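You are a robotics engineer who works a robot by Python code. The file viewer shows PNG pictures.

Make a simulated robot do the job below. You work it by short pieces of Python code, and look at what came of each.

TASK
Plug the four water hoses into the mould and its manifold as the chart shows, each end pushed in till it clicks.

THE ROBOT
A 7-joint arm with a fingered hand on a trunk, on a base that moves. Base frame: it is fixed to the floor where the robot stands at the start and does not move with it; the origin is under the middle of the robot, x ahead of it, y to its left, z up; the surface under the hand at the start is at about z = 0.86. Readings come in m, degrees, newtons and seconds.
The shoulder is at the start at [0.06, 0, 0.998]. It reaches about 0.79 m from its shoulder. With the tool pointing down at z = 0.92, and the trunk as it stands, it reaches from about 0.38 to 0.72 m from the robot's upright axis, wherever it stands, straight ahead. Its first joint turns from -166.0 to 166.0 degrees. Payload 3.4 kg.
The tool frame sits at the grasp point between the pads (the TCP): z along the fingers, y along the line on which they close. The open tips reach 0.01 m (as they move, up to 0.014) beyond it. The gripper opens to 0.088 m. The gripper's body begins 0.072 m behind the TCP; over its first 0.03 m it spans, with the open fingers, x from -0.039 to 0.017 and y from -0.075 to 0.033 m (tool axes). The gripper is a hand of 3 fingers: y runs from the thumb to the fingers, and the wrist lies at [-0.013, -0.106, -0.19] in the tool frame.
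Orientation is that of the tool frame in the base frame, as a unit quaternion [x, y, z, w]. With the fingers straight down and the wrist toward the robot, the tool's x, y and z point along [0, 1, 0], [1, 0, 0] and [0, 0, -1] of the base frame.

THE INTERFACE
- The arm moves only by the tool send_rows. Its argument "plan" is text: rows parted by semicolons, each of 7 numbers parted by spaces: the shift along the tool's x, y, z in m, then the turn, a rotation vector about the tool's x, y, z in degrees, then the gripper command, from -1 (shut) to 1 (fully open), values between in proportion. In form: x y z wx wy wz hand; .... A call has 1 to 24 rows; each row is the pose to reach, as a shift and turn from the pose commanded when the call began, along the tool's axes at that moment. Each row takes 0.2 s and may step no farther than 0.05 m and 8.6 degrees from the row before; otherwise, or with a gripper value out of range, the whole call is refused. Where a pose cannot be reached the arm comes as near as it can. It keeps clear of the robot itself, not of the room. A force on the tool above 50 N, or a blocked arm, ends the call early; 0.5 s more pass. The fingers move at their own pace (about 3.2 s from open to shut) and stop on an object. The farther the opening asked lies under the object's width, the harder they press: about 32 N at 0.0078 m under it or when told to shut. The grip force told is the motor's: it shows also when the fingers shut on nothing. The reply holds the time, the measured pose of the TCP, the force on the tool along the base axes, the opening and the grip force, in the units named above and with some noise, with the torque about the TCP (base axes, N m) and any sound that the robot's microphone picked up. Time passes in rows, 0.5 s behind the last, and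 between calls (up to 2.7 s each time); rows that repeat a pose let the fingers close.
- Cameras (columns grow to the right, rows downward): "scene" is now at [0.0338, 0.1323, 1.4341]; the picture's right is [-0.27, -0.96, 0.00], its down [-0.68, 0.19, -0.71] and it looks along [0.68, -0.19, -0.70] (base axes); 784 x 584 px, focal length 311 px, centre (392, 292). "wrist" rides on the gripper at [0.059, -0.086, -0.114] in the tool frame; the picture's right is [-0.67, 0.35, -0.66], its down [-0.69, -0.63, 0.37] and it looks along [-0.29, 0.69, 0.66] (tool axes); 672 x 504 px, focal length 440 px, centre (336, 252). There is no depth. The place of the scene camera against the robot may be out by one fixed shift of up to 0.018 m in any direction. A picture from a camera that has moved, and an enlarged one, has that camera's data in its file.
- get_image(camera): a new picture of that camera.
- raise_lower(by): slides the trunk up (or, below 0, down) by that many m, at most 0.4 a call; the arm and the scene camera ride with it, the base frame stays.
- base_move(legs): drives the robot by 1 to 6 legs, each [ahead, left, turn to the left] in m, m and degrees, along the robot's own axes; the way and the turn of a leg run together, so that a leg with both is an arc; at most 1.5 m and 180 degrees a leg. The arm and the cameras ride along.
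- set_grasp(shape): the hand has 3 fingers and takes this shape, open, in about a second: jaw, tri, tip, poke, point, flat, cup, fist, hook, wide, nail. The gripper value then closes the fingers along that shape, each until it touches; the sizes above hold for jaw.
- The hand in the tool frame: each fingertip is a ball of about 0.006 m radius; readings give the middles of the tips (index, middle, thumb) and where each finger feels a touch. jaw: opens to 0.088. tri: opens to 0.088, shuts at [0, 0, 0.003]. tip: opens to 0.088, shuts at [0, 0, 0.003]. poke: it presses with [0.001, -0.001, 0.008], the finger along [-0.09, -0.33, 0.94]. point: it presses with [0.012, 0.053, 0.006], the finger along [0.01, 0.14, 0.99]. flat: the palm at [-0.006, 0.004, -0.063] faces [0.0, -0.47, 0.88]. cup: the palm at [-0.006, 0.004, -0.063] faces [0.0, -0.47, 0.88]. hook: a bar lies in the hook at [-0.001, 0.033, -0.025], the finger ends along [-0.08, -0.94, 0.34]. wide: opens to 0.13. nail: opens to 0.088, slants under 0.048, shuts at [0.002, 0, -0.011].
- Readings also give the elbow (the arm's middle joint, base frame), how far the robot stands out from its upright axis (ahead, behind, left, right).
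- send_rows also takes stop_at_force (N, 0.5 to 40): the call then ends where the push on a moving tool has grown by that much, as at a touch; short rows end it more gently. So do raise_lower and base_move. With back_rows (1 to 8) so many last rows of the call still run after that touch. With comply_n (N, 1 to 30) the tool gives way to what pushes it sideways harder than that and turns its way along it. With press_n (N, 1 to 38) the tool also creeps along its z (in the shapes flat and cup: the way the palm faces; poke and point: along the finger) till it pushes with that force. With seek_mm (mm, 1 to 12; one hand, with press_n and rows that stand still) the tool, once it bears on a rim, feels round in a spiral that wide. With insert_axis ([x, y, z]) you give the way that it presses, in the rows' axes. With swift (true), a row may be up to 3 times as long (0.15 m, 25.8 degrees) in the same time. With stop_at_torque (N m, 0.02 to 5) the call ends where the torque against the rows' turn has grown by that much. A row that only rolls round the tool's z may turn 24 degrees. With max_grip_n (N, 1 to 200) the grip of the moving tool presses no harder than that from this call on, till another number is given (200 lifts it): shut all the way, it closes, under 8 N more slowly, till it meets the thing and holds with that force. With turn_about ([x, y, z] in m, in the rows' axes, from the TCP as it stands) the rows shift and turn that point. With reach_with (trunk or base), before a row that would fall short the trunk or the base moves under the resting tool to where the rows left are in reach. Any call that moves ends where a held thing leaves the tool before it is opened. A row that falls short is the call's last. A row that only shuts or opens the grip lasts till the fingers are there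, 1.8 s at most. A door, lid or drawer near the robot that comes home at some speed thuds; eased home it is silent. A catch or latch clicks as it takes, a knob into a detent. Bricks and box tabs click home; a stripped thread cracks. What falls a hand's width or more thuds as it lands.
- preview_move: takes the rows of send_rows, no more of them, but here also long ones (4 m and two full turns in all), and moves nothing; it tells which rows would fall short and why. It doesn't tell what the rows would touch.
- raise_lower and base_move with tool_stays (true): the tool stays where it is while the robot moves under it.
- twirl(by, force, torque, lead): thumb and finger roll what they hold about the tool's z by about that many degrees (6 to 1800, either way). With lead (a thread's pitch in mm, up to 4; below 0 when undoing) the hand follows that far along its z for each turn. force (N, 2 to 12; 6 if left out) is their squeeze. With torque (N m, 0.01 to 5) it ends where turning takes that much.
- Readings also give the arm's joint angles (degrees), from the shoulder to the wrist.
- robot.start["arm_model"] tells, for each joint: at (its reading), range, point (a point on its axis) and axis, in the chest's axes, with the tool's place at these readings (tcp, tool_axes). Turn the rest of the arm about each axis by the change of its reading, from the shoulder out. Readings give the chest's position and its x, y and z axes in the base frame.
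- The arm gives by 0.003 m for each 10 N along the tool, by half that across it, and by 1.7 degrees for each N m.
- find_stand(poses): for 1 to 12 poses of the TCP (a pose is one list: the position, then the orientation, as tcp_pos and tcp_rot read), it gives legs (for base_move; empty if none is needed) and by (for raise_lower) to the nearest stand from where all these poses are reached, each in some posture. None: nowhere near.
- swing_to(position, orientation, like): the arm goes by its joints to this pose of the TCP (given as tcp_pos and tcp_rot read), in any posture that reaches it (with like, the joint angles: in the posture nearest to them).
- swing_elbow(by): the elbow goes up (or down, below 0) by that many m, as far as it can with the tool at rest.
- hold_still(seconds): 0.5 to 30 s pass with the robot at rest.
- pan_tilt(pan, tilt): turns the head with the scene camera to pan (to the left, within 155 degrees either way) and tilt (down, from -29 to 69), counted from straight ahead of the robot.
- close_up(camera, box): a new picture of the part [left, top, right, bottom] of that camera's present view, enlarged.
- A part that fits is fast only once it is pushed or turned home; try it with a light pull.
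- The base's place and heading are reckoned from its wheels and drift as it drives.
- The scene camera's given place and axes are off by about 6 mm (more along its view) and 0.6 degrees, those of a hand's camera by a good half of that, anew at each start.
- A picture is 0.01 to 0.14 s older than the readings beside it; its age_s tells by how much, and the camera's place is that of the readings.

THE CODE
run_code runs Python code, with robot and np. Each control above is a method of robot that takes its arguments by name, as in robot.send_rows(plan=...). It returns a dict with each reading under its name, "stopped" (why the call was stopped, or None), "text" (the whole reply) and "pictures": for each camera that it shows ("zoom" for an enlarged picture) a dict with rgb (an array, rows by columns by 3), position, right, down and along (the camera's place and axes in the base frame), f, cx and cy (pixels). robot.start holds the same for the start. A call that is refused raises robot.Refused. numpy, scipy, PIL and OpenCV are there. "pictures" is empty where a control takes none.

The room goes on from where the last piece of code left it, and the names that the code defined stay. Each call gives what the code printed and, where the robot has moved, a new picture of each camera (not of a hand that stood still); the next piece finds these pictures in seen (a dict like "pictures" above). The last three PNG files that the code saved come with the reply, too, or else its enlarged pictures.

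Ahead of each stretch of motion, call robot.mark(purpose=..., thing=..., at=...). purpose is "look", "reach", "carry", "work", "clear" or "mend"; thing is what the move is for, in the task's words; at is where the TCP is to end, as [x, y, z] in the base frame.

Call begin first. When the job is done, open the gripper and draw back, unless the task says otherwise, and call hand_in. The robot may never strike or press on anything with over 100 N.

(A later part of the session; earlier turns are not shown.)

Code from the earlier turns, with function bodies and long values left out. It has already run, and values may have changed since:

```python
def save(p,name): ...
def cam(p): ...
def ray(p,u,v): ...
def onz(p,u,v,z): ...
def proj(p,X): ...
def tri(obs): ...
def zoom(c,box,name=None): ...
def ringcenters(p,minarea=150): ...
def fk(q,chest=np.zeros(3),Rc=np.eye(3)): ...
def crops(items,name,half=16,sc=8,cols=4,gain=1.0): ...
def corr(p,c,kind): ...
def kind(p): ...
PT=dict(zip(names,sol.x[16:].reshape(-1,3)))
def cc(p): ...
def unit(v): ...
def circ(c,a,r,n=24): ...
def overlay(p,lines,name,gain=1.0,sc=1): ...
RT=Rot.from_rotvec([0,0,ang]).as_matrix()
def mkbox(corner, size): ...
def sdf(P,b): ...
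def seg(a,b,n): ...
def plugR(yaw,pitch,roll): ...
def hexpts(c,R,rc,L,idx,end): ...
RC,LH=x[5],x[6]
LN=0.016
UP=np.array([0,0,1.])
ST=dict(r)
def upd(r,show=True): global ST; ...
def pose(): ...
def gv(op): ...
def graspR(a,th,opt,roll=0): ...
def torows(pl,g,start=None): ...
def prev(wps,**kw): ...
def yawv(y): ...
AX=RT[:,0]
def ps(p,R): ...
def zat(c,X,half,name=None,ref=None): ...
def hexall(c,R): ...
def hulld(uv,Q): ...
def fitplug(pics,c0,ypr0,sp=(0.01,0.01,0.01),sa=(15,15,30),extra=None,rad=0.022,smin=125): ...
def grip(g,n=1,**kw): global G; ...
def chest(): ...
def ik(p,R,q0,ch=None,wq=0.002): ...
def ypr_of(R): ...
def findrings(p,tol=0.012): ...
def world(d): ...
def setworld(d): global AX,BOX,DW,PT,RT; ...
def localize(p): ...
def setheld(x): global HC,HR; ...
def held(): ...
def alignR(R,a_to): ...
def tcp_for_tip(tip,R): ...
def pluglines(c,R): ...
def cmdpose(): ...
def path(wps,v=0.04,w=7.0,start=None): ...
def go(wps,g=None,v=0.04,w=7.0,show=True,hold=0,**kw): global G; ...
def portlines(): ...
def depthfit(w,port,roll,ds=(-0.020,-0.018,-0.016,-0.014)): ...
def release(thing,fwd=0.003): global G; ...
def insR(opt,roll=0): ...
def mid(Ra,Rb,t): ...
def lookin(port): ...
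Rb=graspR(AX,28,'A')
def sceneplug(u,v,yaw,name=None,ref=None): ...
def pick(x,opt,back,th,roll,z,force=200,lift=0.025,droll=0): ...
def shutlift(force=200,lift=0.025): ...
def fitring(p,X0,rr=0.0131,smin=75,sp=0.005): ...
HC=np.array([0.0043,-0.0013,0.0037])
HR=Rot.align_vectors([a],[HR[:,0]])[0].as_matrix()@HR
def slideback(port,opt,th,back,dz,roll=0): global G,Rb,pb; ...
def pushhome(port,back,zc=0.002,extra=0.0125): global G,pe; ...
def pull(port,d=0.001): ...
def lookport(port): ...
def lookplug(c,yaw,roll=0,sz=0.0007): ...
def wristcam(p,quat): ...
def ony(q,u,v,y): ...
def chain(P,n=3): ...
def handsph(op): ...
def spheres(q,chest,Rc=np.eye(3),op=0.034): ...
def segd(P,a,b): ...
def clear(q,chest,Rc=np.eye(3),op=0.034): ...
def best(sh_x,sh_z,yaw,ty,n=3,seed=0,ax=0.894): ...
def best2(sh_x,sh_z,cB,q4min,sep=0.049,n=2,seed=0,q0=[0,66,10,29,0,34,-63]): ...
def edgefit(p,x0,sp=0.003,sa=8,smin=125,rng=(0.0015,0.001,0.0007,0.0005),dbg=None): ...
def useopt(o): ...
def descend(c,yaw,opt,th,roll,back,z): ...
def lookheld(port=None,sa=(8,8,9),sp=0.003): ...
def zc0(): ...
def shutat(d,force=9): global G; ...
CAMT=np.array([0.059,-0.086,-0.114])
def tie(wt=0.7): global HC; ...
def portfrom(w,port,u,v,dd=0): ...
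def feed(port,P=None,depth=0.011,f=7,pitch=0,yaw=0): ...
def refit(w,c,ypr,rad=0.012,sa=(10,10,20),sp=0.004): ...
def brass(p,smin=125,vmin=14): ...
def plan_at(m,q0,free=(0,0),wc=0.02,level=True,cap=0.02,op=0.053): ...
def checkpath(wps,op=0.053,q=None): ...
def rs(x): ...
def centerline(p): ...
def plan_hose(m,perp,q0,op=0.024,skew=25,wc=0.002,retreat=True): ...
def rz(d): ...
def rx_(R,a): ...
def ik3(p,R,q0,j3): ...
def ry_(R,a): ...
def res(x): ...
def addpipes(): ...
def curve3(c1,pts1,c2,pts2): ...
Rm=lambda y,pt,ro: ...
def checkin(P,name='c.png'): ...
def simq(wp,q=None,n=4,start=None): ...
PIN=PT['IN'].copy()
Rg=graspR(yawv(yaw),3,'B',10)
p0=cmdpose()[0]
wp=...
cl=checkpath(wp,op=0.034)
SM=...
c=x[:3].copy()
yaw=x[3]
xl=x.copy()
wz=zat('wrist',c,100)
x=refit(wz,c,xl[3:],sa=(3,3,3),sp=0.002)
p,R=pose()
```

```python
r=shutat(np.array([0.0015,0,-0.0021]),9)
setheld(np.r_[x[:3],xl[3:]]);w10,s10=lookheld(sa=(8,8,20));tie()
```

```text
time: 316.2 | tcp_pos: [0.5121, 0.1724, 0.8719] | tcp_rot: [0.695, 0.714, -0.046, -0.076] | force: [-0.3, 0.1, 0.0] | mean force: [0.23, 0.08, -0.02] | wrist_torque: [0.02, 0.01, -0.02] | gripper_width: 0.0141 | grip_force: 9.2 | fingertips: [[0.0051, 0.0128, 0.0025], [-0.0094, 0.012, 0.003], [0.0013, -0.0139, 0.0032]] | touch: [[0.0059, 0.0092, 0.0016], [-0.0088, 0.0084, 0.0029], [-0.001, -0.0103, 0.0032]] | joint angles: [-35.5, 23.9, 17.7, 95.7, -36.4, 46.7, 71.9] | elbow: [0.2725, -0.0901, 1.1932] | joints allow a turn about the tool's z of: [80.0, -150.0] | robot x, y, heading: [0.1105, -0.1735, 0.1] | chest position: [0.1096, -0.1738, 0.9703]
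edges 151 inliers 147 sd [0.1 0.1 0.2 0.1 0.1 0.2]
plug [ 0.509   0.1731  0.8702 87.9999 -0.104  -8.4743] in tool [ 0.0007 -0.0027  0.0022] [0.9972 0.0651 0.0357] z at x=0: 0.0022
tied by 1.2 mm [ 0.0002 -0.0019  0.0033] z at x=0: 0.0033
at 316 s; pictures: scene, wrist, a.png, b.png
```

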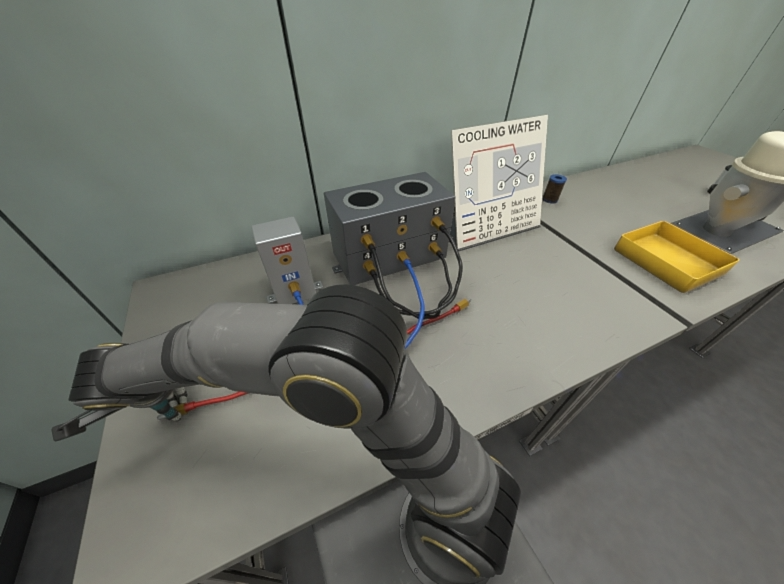

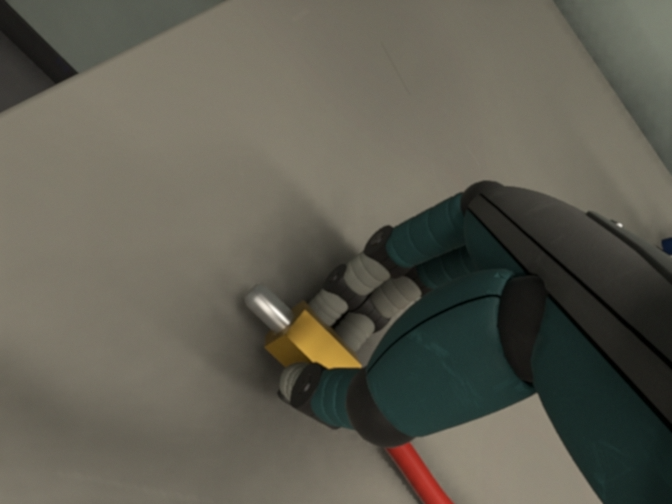

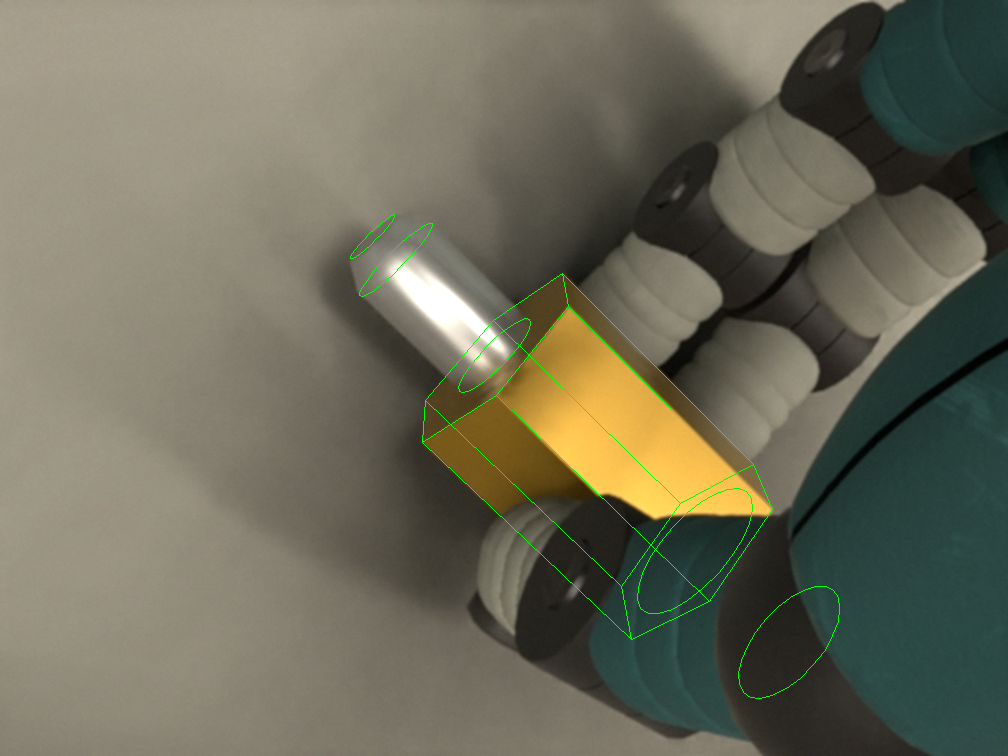

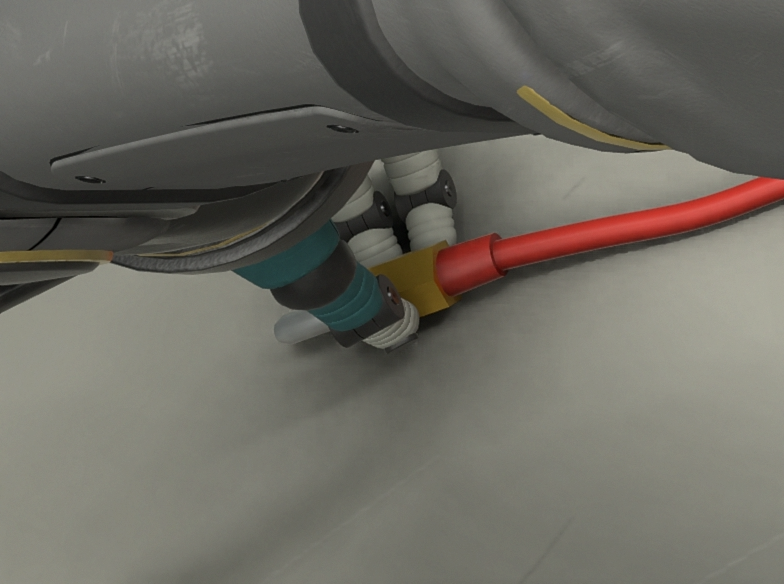

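```python
Rm=lambda y,pt=0,ro=10: graspR(plugR(y,pt,0)[:,0],2.5,'B',ro)
p0=cmdpose()[0]
wp=[(p0+[-0.005,0,0.012],Rm(92)),([0.42,0.155,0.892],Rm(94,3)),([0.335,0.09,0.895],Rm(92,4,12))]
simq(wp);prev(wp)
robot.mark(purpose='carry',thing='red hose end to port OUT',at=(PT['OUT']-0.05*AX).tolist())
r=go(wp,v=0.022,w=5,max_grip_n=9)
sB=zoom('scene',[250,230,510,460],'b.png')
```

```text
[0.51 0.17 0.88] [-36.  23.  18.  96. -36.  47.  72.] 0.0
[0.48 0.17 0.89] [-36.  17.  19. 102. -34.  46.  73.] 0.0
[0.44 0.16 0.89] [-37.   9.  21. 112. -33.  44.  76.] 0.0
[0.4  0.15 0.89] [-38.   2.  23. 119. -30.  43.  78.] 0.0
[0.37 0.12 0.89] [-39.  -6.  23. 127. -26.  43.  78.] 0.0
[0.34 0.09 0.89] [-41. -15.  22. 135. -20.  43.  76.] 0.0
end [-42. -17.  22. 136. -19.  43.  76.] 0.0
8 rows: every row is in reach
fingertips at the last pose, as now bent (base frame): [[0.346, 0.095, 0.89], [0.346, 0.082, 0.889], [0.32, 0.09, 0.896]]
time: 319.0 | tcp_pos: [0.3356, 0.0888, 0.8944] | tcp_rot: [0.687, 0.717, -0.038, -0.111] | force: [0.2, 0.0, -0.6] | wrist_torque: [0.01, 0.0, 0.02] | gripper_width: 0.014 | grip_force: 9.5 | fingertips: [[0.0045, 0.0124, 0.0031], [-0.0094, 0.012, 0.003], [0.0013, -0.0139, 0.0032]] | touch: [[0.0051, 0.0088, 0.0025], [-0.0088, 0.0083, 0.0025], [-0.0002, -0.0104, 0.0028]] | joint angles: [-41.0, -16.3, 22.1, 136.1, -18.8, 43.2, 74.8] | elbow: [0.1289, -0.1935, 1.2304] | joints allow a turn about the tool's z of: [120.0, -180.0] | robot x, y, heading: [0.1105, -0.1735, 0.1] | chest position: [0.1092, -0.1741, 0.9703]
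at 319 s; pictures: scene, wrist, b.png
```

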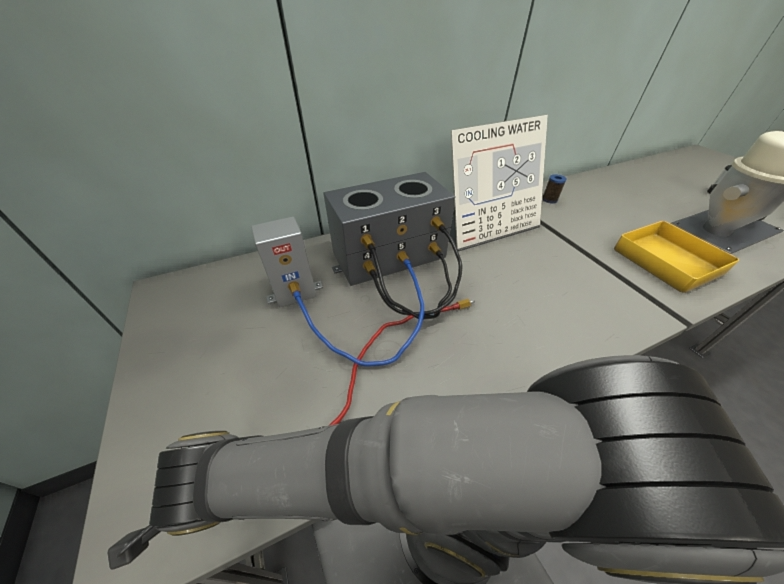

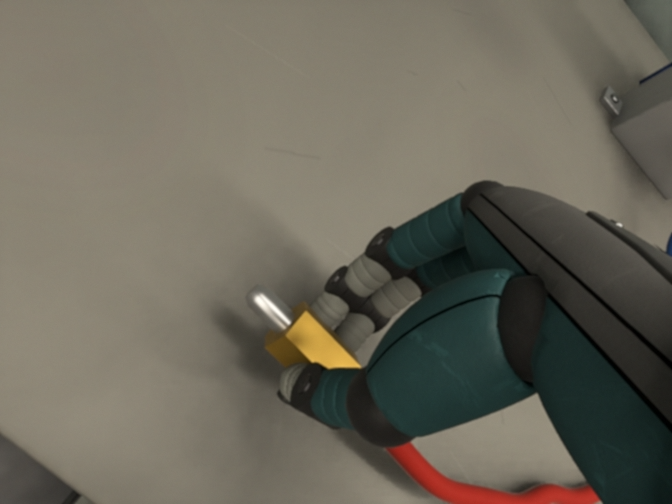

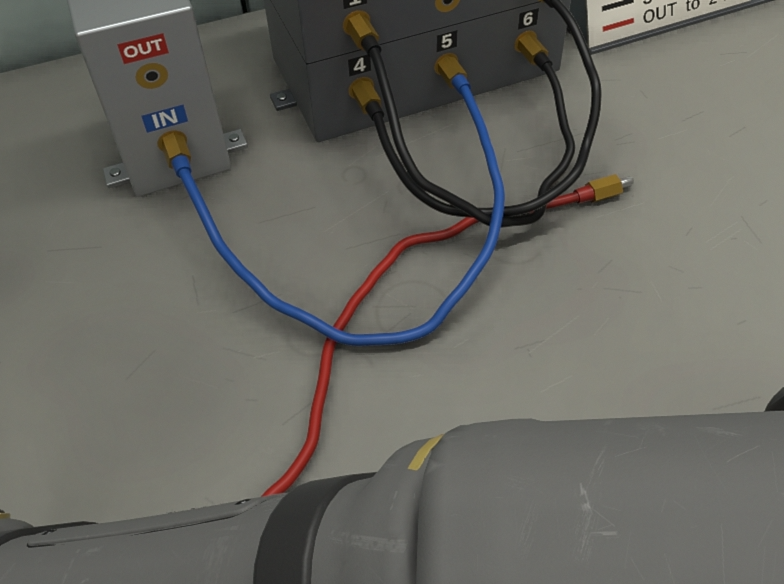

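```python
useopt('B');dIN=PIN-PT['IN'];PT['OUT']=PT['OUT']+dIN;PT['IN']=PIN.copy()
Ri=insR('B',6);pi_=tcp_for_tip(PT['OUT']-0.025*AX,Ri);print(pi_)
wp=[([0.395,0.06,0.935],Rm(66,8,11)),([0.51,-0.015,0.985],Rm(30,8,9)),(pi_+[-0.03,0.01,0.003],Rm(8,3,6)),(pi_,Ri)]
cl=checkpath(wp,op=0.016);simq(wp,n=0)
q,e=ik3(tcp_for_tip(PT['OUT']+0.009*AX,Ri),Ri,[-24,32,0,60,-32,83,125],0);print(q.round(),e,{k:round(v,4) for k,v in sorted(clear(q,*chest(),op=0.016)[2].items(),key=lambda kv:kv[1])[:3]})
if cl>0.008:
    r=go(wp,v=0.025,w=6,max_grip_n=10)
    w10,s10=lookheld('OUT',sa=(15,15,20));tie()
    wp_=zat('wrist',PT['OUT'],75);overlay(wp_,portlines(),'c.png',1.8,sc=1.5);print(np.array(proj(cc(wp_),PT['OUT']))*1.5)
```

```text
[ 0.6305 -0.0809  0.9924]
worst (0.0436, ('fing', 'man'), array([ 0.63 , -0.081,  0.992])) end q [-17.  30.   9.  64. -34.  96. 113.]
end [-17.  30.   9.  64. -34.  96. 113.] 0.0
[-21.  40.  -0.  49. -30.  99. 106.] 4.2840300684930717e-16 {('fing', 'man'): 0.0096, ('palm', 'man'): 0.0172, ('l6', 'man'): 0.0552}
time: 323.3 | tcp_pos: [0.6306, -0.0824, 0.9928] | tcp_rot: [0.998, 0.021, 0.019, -0.05] | force: [-0.6, 0.7, -0.6] | wrist_torque: [0.0, 0.0, 0.01] | gripper_width: 0.0146 | grip_force: 9.8 | fingertips: [[0.0059, 0.0123, 0.0018], [-0.0094, 0.0116, 0.0037], [0.0003, -0.0143, 0.0021]] | touch: [[0.0057, 0.0091, 0.002], [-0.0088, 0.0085, 0.0022], [-0.0001, -0.0096, 0.0026]] | joint angles: [-15.8, 30.2, 10.3, 64.1, -34.8, 96.3, 112.9] | elbow: [0.3212, -0.1238, 1.1796] | joints allow a turn about the tool's z of: [20.0, -210.0] | robot x, y, heading: [0.1105, -0.1735, 0.1] | chest position: [0.1099, -0.174, 0.9703]
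edges 157 inliers 154 sd [0.1 0.1 0.2 0.1 0.1 0.2]
plug [  0.6293  -0.0772   0.989    0.065    7.1322 -14.079 ] in tool [-0.0013 -0.0048  0.0043] [ 0.9957  0.0301 -0.0878] z at x=0: 0.0041
tip-port (along,left,up) mm [-26.7   2.1   3.5]
tied by 2.8 mm [-0.0027 -0.0029  0.007 ] z at x=0: 0.0068
[504.1733 377.8754]
at 323 s; pictures: scene, wrist, a.png, b.png, c.png
```

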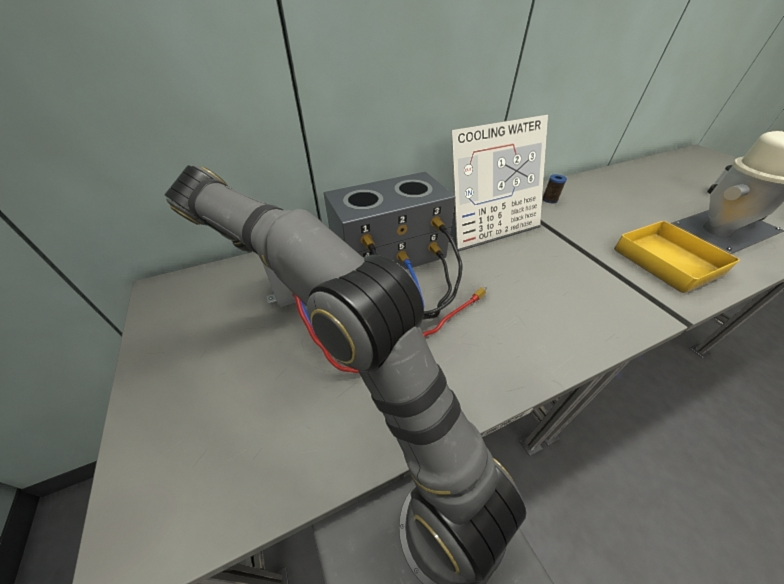

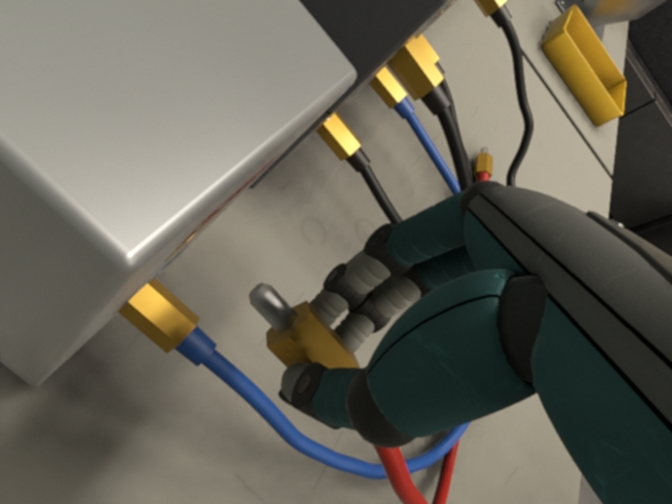

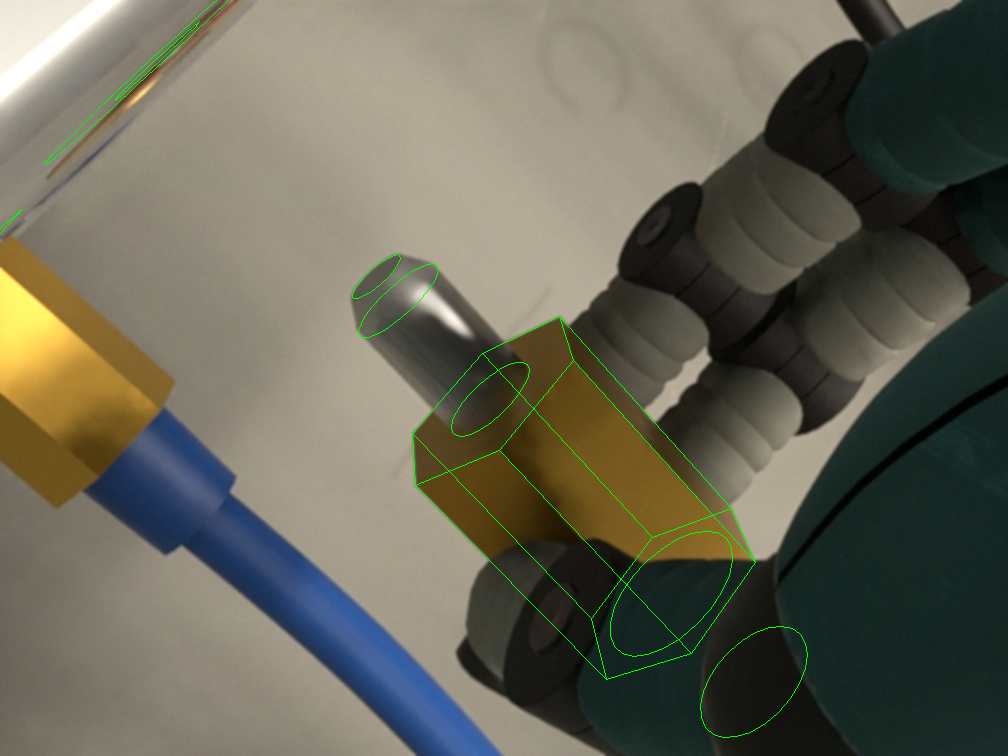

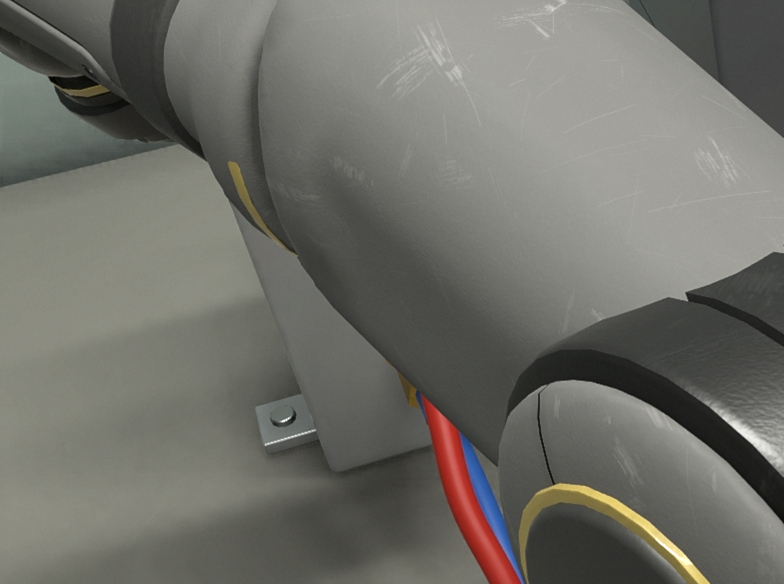

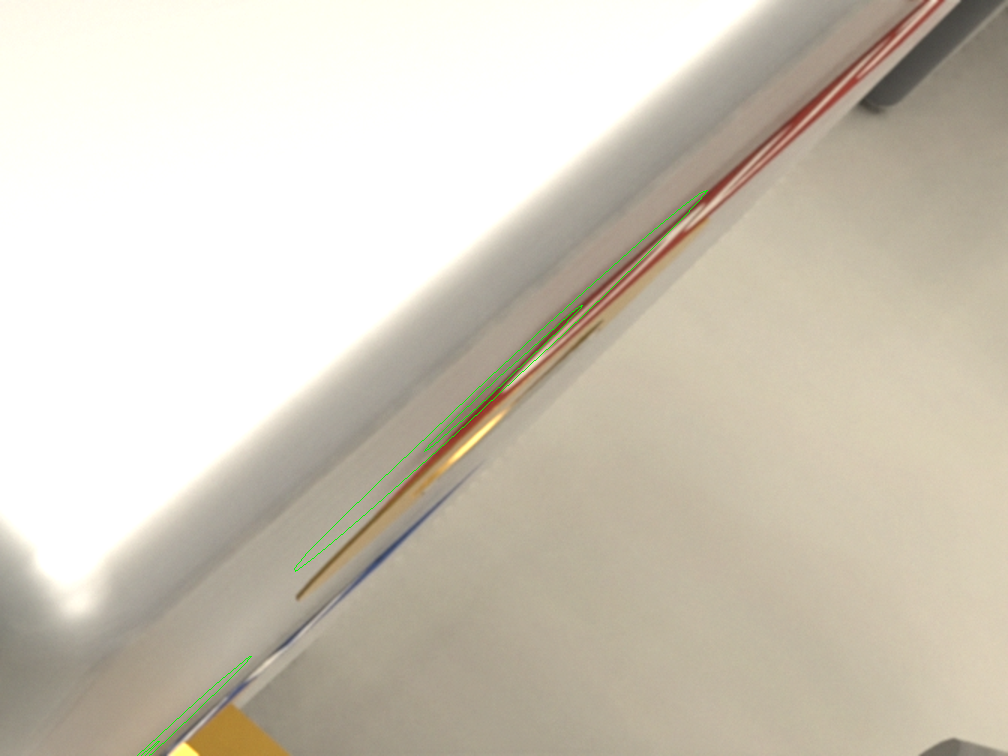

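```python
p,R=pose()
for k in range(3):
    w=robot.get_image(camera='wrist')['pictures']['wrist'];print(R.T@(np.array(w['position'])-p)-CAMT,w.get('age_s'))
print(R.T@(np.array(w10['position'])-p)-CAMT,R.T@(np.array(wp_['position'])-p)-CAMT); print(cmdpose()[0]-p)
w10,s10=lookheld('OUT',sa=(5,5,8));tie()
wp_=zat('wrist',PT['OUT'],75);overlay(wp_,portlines(),'c.png',1.5,sc=1.5);print(np.array(proj(cc(wp_),PT['OUT']))*1.5)
```

```text
[-0.0007 -0.002   0.0018] 0.02
[-0.0007 -0.002   0.0018] 0.02
[-0.0007 -0.002   0.0018] 0.02
[-0.0007 -0.002   0.0018] [-0.0007 -0.002   0.0018]
[ 0.0003  0.0013 -0.0007]
edges 158 inliers 157 sd [0.1 0.1 0.2 0.1 0.1 0.2]
plug [  0.6293  -0.0772   0.989    0.1117   7.1929 -14.1059] in tool [-0.0013 -0.0048  0.0043] [ 0.9956  0.0292 -0.0887] z at x=0: 0.0042
tip-port (along,left,up) mm [-26.7   2.1   3.5]
tied by 2.7 mm [-0.0027 -0.0029  0.007 ] z at x=0: 0.0068
[504.1733 377.8754]
at 323 s; pictures: scene, wrist, a.png, b.png, c.png
```

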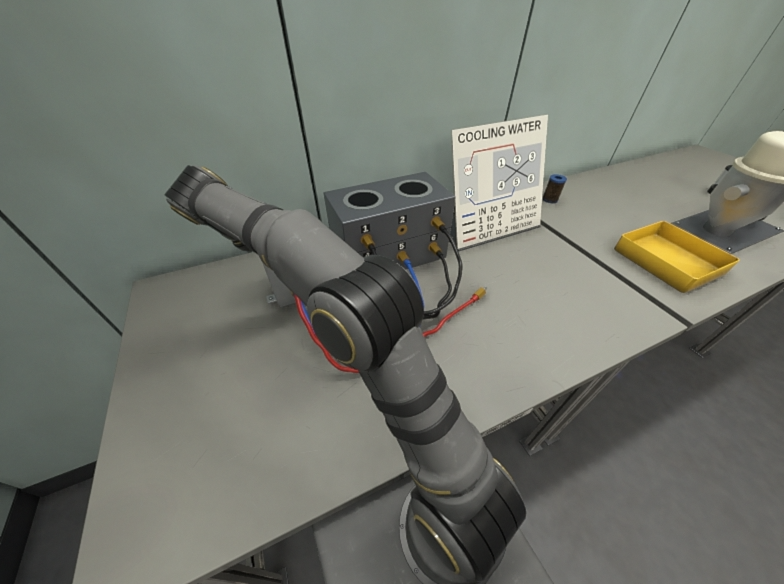

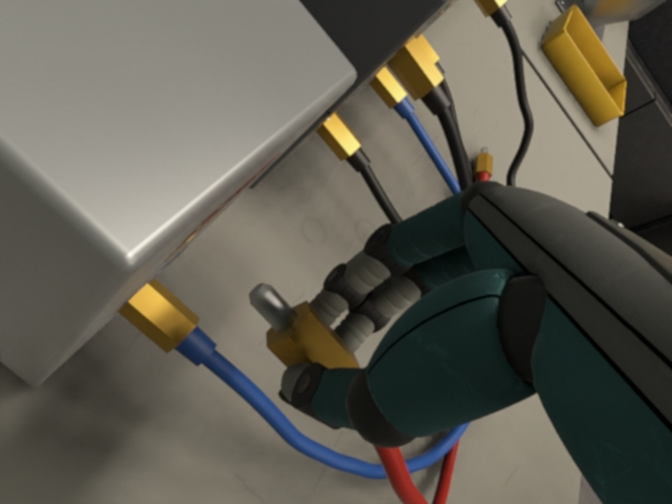

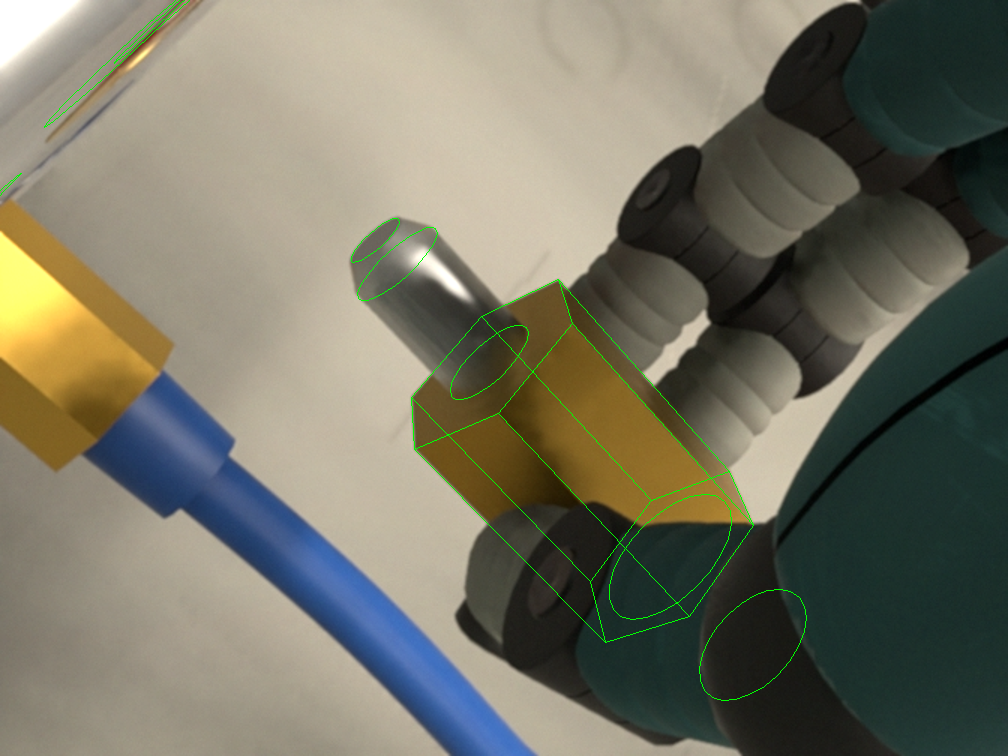

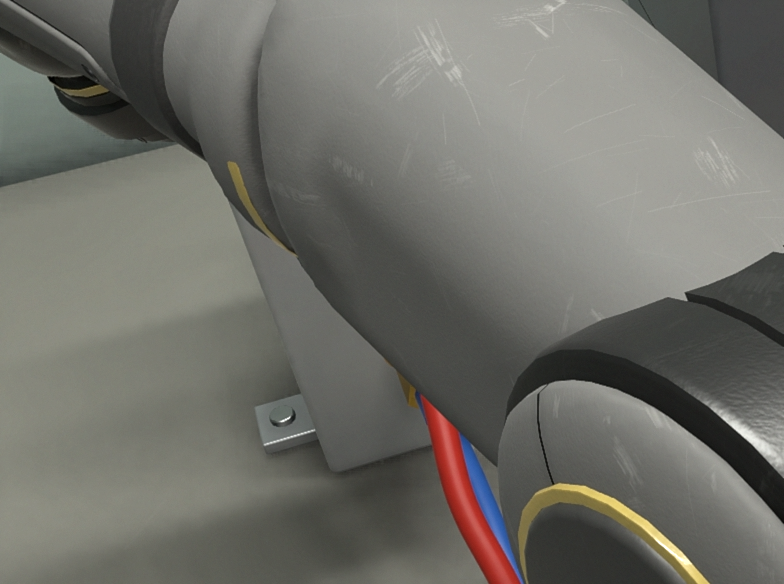

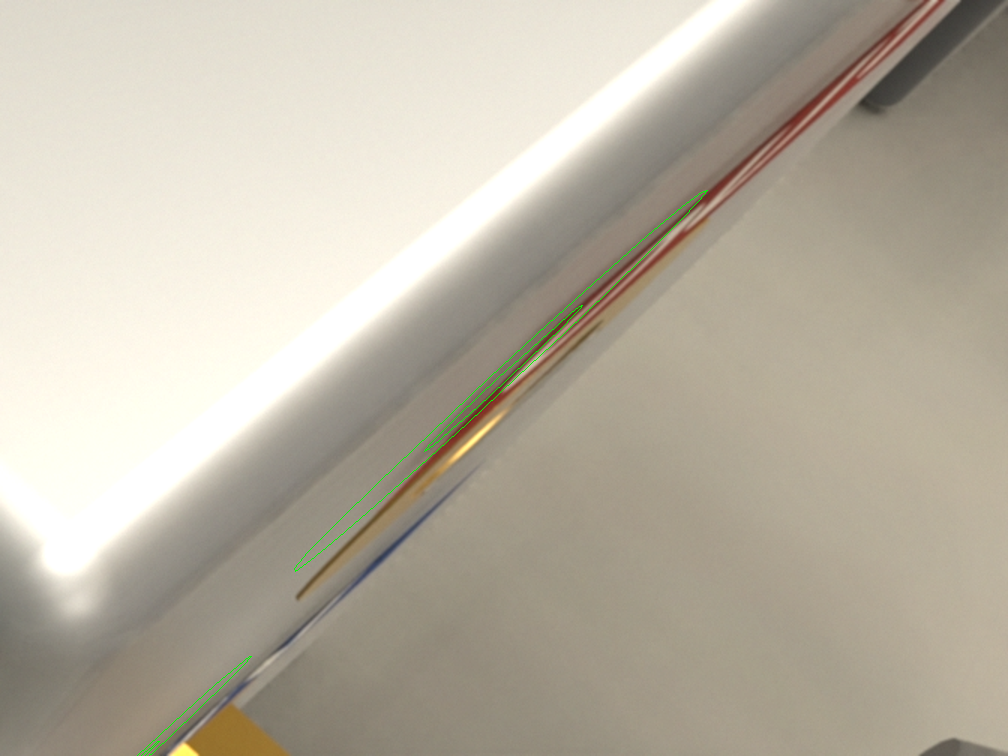

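```python
def setheld(x):
    global HC,HR
    p,R=pose();w=robot.get_image(camera='wrist')['pictures']['wrist'];pc=np.array(w['position'])-R@CAMT
    HC=R.T@(x[:3]-pc);HR=R.T@plugR(*x[3:])
w10,s10=lookheld('OUT',sa=(5,5,8));tie()
P=portfrom(wp_,'OUT',506,407)+np.array([0.0006,-0.0008,0.0008]);print(P)
for pt in (1,3,4):
    Ri=alignR(pose()[1],unit(AX+UP*np.radians(pt)))
    q,e=ik3(tcp_for_tip(P+0.008*AX,Ri),Ri,ST['joint angles'],8);print(pt,q.round(),e,{k:round(v,4) for k,v in sorted(clear(q,*chest(),op=0.016)[2].items(),key=lambda kv:kv[1])[:3]})
```

```text
edges 159 inliers 156 sd [0.1 0.1 0.2 0.1 0.1 0.2]
plug [  0.6293  -0.0772   0.989    0.1196   7.2029 -14.0602] in tool [-0.0006 -0.0028  0.0025] [ 0.9956  0.029  -0.0889] z at x=0: 0.0024
tip-port (along,left,up) mm [-25.9  -0.    5.1]
tied by 0.8 mm [-0.0009 -0.0023  0.0032] z at x=0: 0.0032
port [ 0.6846 -0.0791  0.9889] [ 0.6856 -0.0799  0.9893]
[ 0.6852 -0.0799  0.9897]
1 [-17.  51.   8.  30. -36. 112. 101.] 2.2730516370232786e-15 {('fing', 'man'): 0.0059, ('palm', 'man'): 0.0117, ('l6', 'man'): 0.0499}
3 [-17.  47.   8.  37. -35. 108. 104.] 7.198392256774907e-16 {('fing', 'man'): 0.0078, ('palm', 'man'): 0.0128, ('l6', 'man'): 0.0502}
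4 [-17.  45.   8.  40. -35. 106. 106.] 3.4877155312972435e-16 {('fing', 'man'): 0.0087, ('palm', 'man'): 0.0134, ('l6', 'man'): 0.0505}
at 323 s; pictures: a.png, b.png
```

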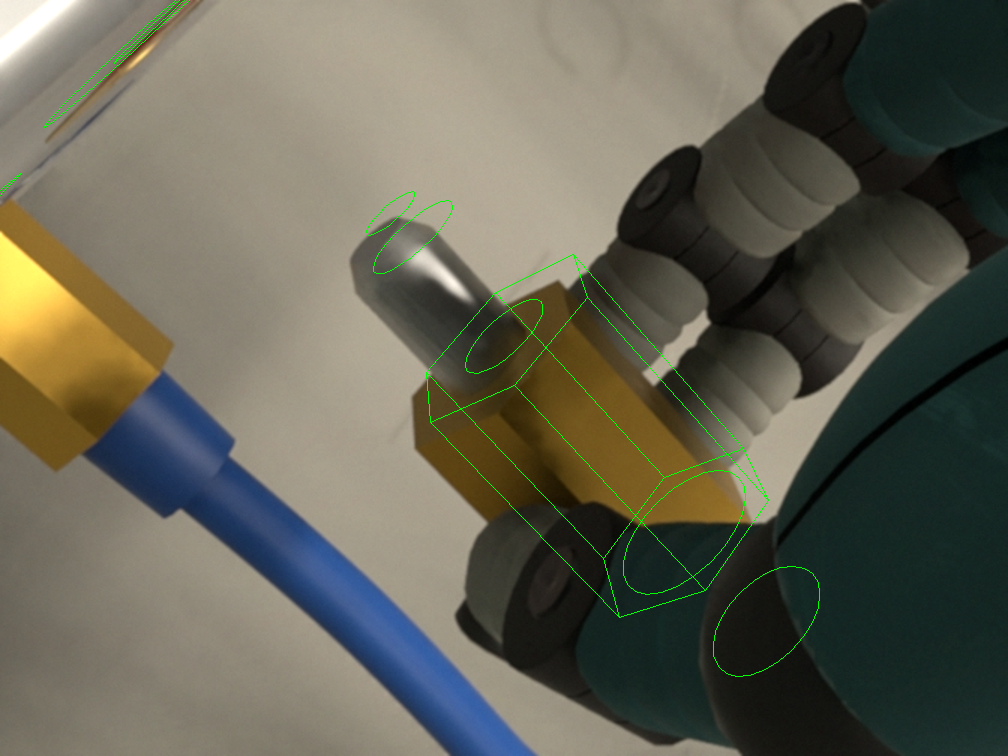

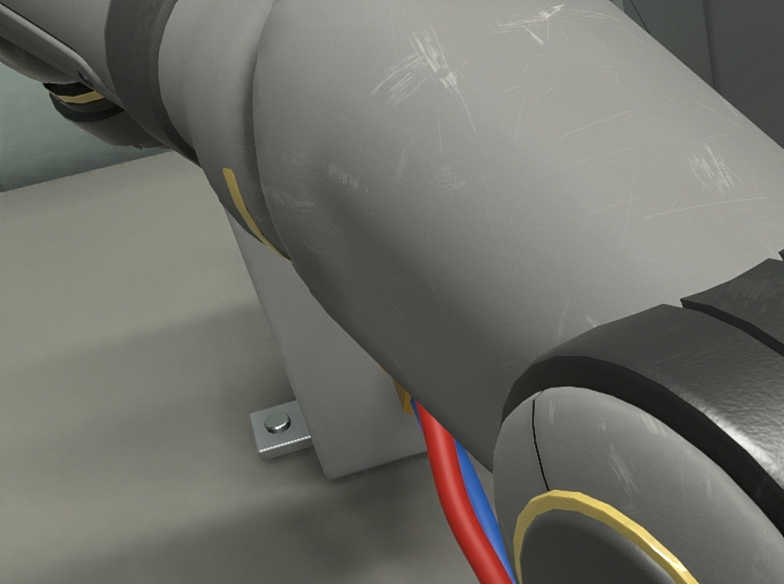

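```python
PT['OUT']=P.copy()
Ri=alignR(pose()[1],unit(AX+UP*np.radians(2)))
prev([(tcp_for_tip(P-0.005*AX,Ri),Ri),(tcp_for_tip(P+0.011*AX,Ri),Ri)])
r=go([(tcp_for_tip(P-0.012*AX,Ri),Ri),(tcp_for_tip(P-0.005*AX,Ri),Ri)],v=0.006,w=3,max_grip_n=11)
err=cmdpose()[0]-pose()[0];print(err)
robot.mark(purpose='work',thing='push the red hose end into port OUT till it clicks',at=tcp_for_tip(P+0.016*AX,Ri).tolist())
e2=0.4*(err-AX*(err@AX))-[0,0,0.0003]
r=go([(tcp_for_tip(P-0.002*AX,Ri)+e2,Ri),(tcp_for_tip(P+0.0115*AX,Ri)+e2,Ri)],v=0.0025,w=1.5,stop_at_force=7,max_grip_n=11)
c,Rp=held();print('tip-port',(RT.T@(c+Rp[:,0]*(LH/2+LN)-P)*1000).round(1))
```

```text
4 rows: every row is in reach
fingertips at the last pose, as now bent (base frame): [[0.673, -0.092, 0.987], [0.658, -0.092, 0.986], [0.667, -0.067, 0.991]]
time: 324.5 | tcp_pos: [0.6503, -0.0802, 0.9923] | tcp_rot: [0.998, 0.008, -0.024, -0.053] | force: [-0.6, 0.4, -0.4] | wrist_torque: [-0.01, -0.05, 0.03] | gripper_width: 0.0137 | grip_force: 11.3 | fingertips: [[0.0054, 0.0133, 0.0029], [-0.0094, 0.0116, 0.0037], [0.0008, -0.0138, 0.0017]] | touch: [[0.0045, 0.0091, 0.002], [-0.0089, 0.0087, 0.0029], [0.001, -0.0101, 0.0035]] | joint angles: [-16.5, 42.6, 9.4, 44.2, -35.1, 106.4, 106.0] | elbow: [0.3628, -0.1121, 1.1414] | joints allow a turn about the tool's z of: [0.0, -190.0] | robot x, y, heading: [0.1105, -0.1735, 0.1] | chest position: [0.11, -0.1741, 0.9703]
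[ 0.001  -0.0011 -0.0009]
time: 327.0 | tcp_pos: [0.6657, -0.083, 0.9899] | tcp_rot: [0.998, 0.006, -0.025, -0.052] | force: [-0.7, 1.8, 1.0] | wrist_torque: [0.0, -0.01, 0.06] | gripper_width: 0.0136 | grip_force: 10.5 | fingertips: [[0.0051, 0.0126, 0.0025], [-0.0103, 0.0113, 0.0035], [0.0001, -0.0134, 0.002]] | touch: [[0.0054, 0.0086, 0.0022], [-0.0102, 0.0082, 0.004], [-0.0005, -0.01, 0.0028]] | joint angles: [-17.1, 49.5, 8.4, 32.7, -36.2, 109.8, 102.6] | elbow: [0.378, -0.1043, 1.1147] | joints allow a turn about the tool's z of: [0.0, -190.0] | robot x, y, heading: [0.1105, -0.1735, 0.1] | chest position: [0.11, -0.1739, 0.9703] | stopped in row 8: the force on the tool changed by as much as was asked; the commanded pose now lies on the row's line, as far along as the tool got
STOPPED stopped in row 8: the force on the tool changed by as much as was asked; the commanded pose now lies on the row's line, as far along as the tool got
tip-port [ 9.3 -1.  -1.6]
at 327 s; pictures: scene, wrist
```

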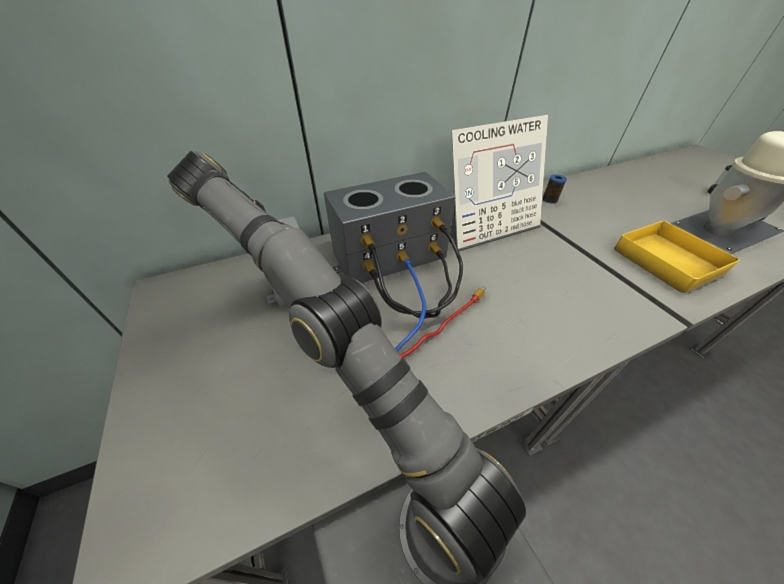

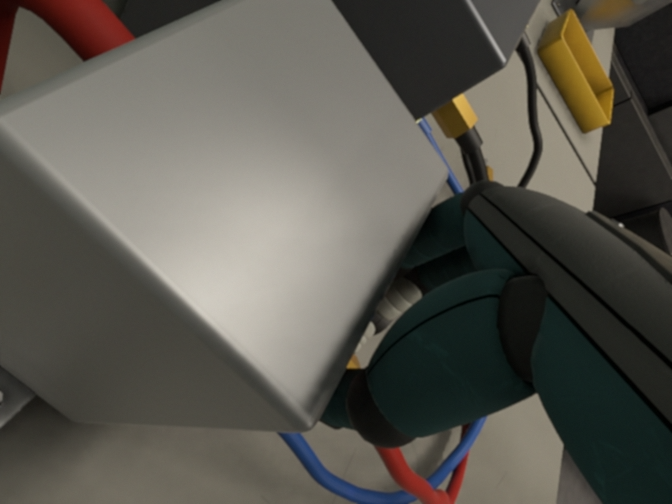

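```python
slideback('OUT','B',10,0.0245,0.002,roll=3)
```

```text
time: 328.7 | tcp_pos: [0.6408, -0.0813, 0.9904] | tcp_rot: [0.996, -0.014, 0.088, -0.024] | force: [-0.1, 0.2, 0.3] | wrist_torque: [0.01, 0.0, 0.04] | gripper_width: 0.0244 | grip_force: 0.1 | fingertips: [[0.0064, 0.0195, 0.004], [-0.0108, 0.0185, 0.004], [-0.0002, -0.0204, 0.0025]] | joint angles: [-19.0, 29.0, 7.6, 68.1, -37.9, 92.0, 122.4] | elbow: [0.3148, -0.1177, 1.1812] | joints allow a turn about the tool's z of: [30.0, -90.0] | robot x, y, heading: [0.1104, -0.1735, 0.1] | chest position: [0.1098, -0.1741, 0.9703]
edges 179 inliers 178 sd [0.  0.1 0.1 0.2 0.2 0.1]
[  0.6629  -0.0792   0.9863  -0.4058   5.5952 -18.0695] in tool [ 0.0216 -0.0027  0.005 ] [ 0.9967 -0.0214  0.0788] axis at tool x=0: [ 0.     -0.0022  0.0033] tip-port [7.5 0.7 2.7]
at 329 s; pictures: scene, wrist, a.png
```

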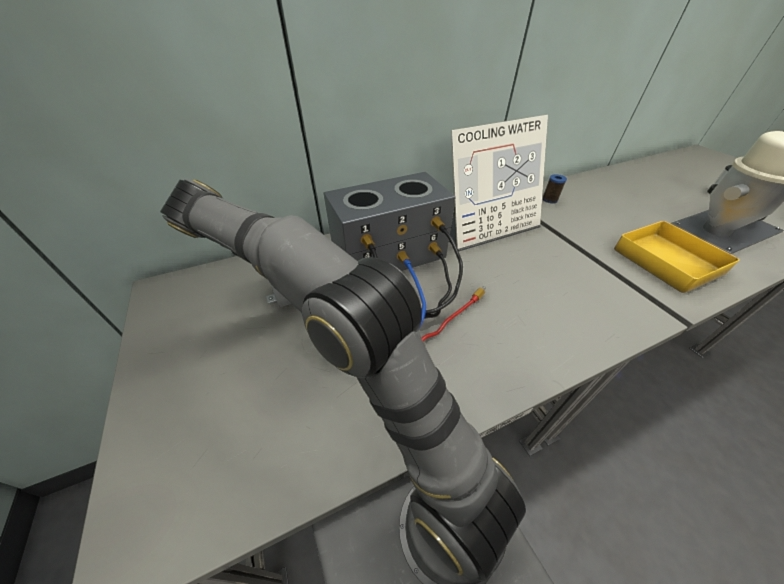

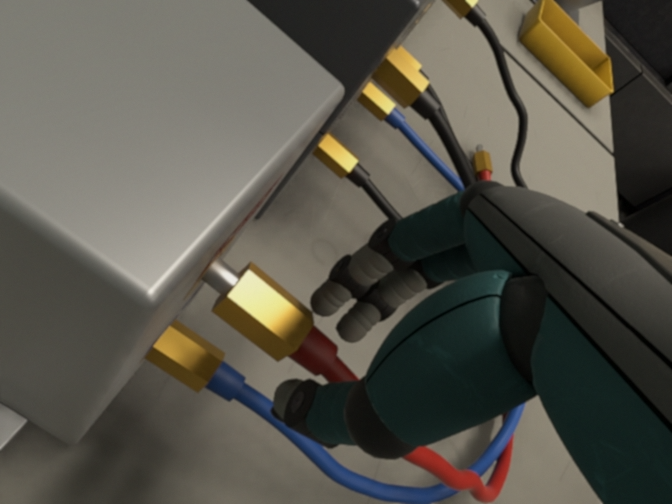

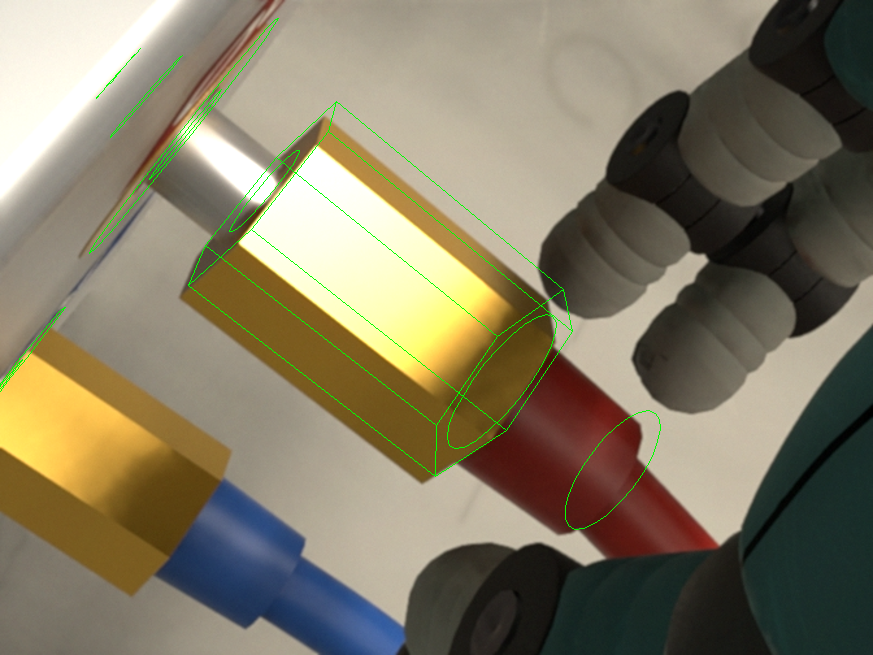

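```python
p,R=pose();w=robot.get_image(camera='wrist')['pictures']['wrist']
print(CAMT,R.T@(np.array(w['position'])-p)-CAMT,R.T@(np.array(cc(w)['position'])-p)-CAMT,cmdpose()[0]-p)
```

```text
[ 0.059 -0.086 -0.114] [-0.0006  0.0003  0.0031] [0.0011 0.0027 0.0022] [-0.0003 -0.0001 -0.0012]
at 329 s; pictures: scene, wrist
```

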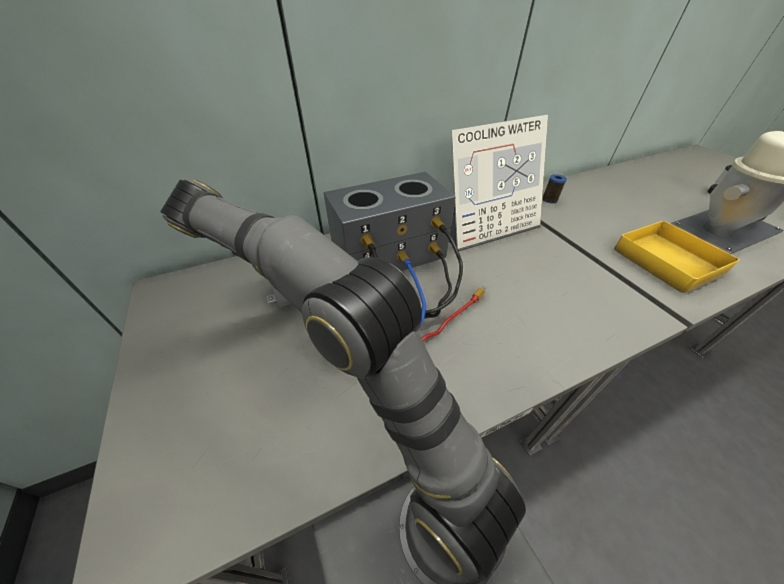

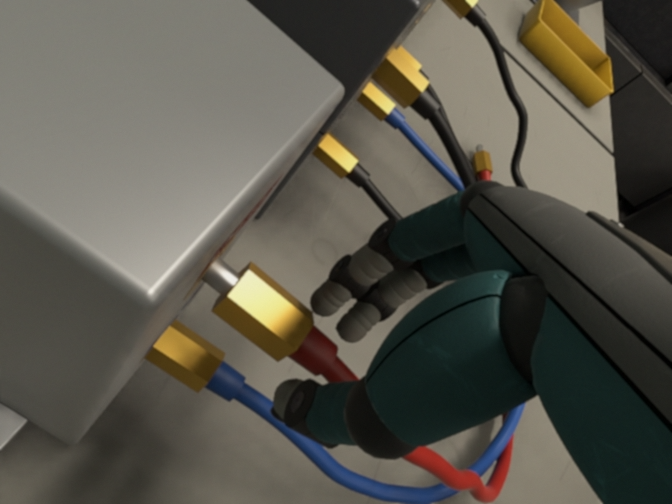

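```python
GAP=0.016-0.007
r=pushhome('OUT',0.023,zc=0.0018)
```

```text
time: 329.9 | tcp_pos: [0.6406, -0.0812, 0.9884] | tcp_rot: [0.996, -0.015, 0.087, -0.024] | force: [-3.1, -2.3, -0.5] | mean force: [-0.84, -1.07, 0.07] | wrist_torque: [0.02, 0.0, -0.1] | gripper_width: 0.0052 | grip_force: 31.8 | fingertips: [[0.0054, 0.0096, 0.0038], [-0.0081, 0.008, 0.0029], [0.0005, -0.0108, 0.0022]] | touch: [[0.0062, 0.0066, 0.0034], [-0.004, 0.0063, 0.0042], [0.0004, -0.0078, 0.0027]] | joint angles: [-19.2, 29.2, 7.6, 67.8, -37.9, 92.3, 122.5] | elbow: [0.3176, -0.1196, 1.1826] | joints allow a turn about the tool's z of: [30.0, -90.0] | robot x, y, heading: [0.1105, -0.1735, 0.1] | chest position: [0.1095, -0.1743, 0.9703]
time: 331.7 | tcp_pos: [0.6501, -0.0822, 0.9951] | tcp_rot: [0.996, -0.018, 0.08, -0.023] | force: [-32.8, -4.7, -2.6] | wrist_torque: [-0.05, 0.18, -0.19] | gripper_width: 0.0023 | grip_force: 32.3 | fingertips: [[0.0054, 0.0096, 0.0038], [-0.0089, 0.0088, 0.0034], [-0.0007, -0.0098, 0.002]] | touch: [[0.005, 0.0067, 0.0038], [-0.0064, 0.0056, 0.0047], [-0.0009, -0.0061, 0.0026]] | joint angles: [-19.3, 34.3, 7.1, 59.1, -38.1, 95.7, 119.4] | elbow: [0.3346, -0.1127, 1.1691] | joints allow a turn about the tool's z of: [20.0, -90.0] | robot x, y, heading: [0.1102, -0.1735, 0.1] | chest position: [0.1046, -0.1749, 0.9705] | heard: snap
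at 332 s; pictures: scene, wrist
```

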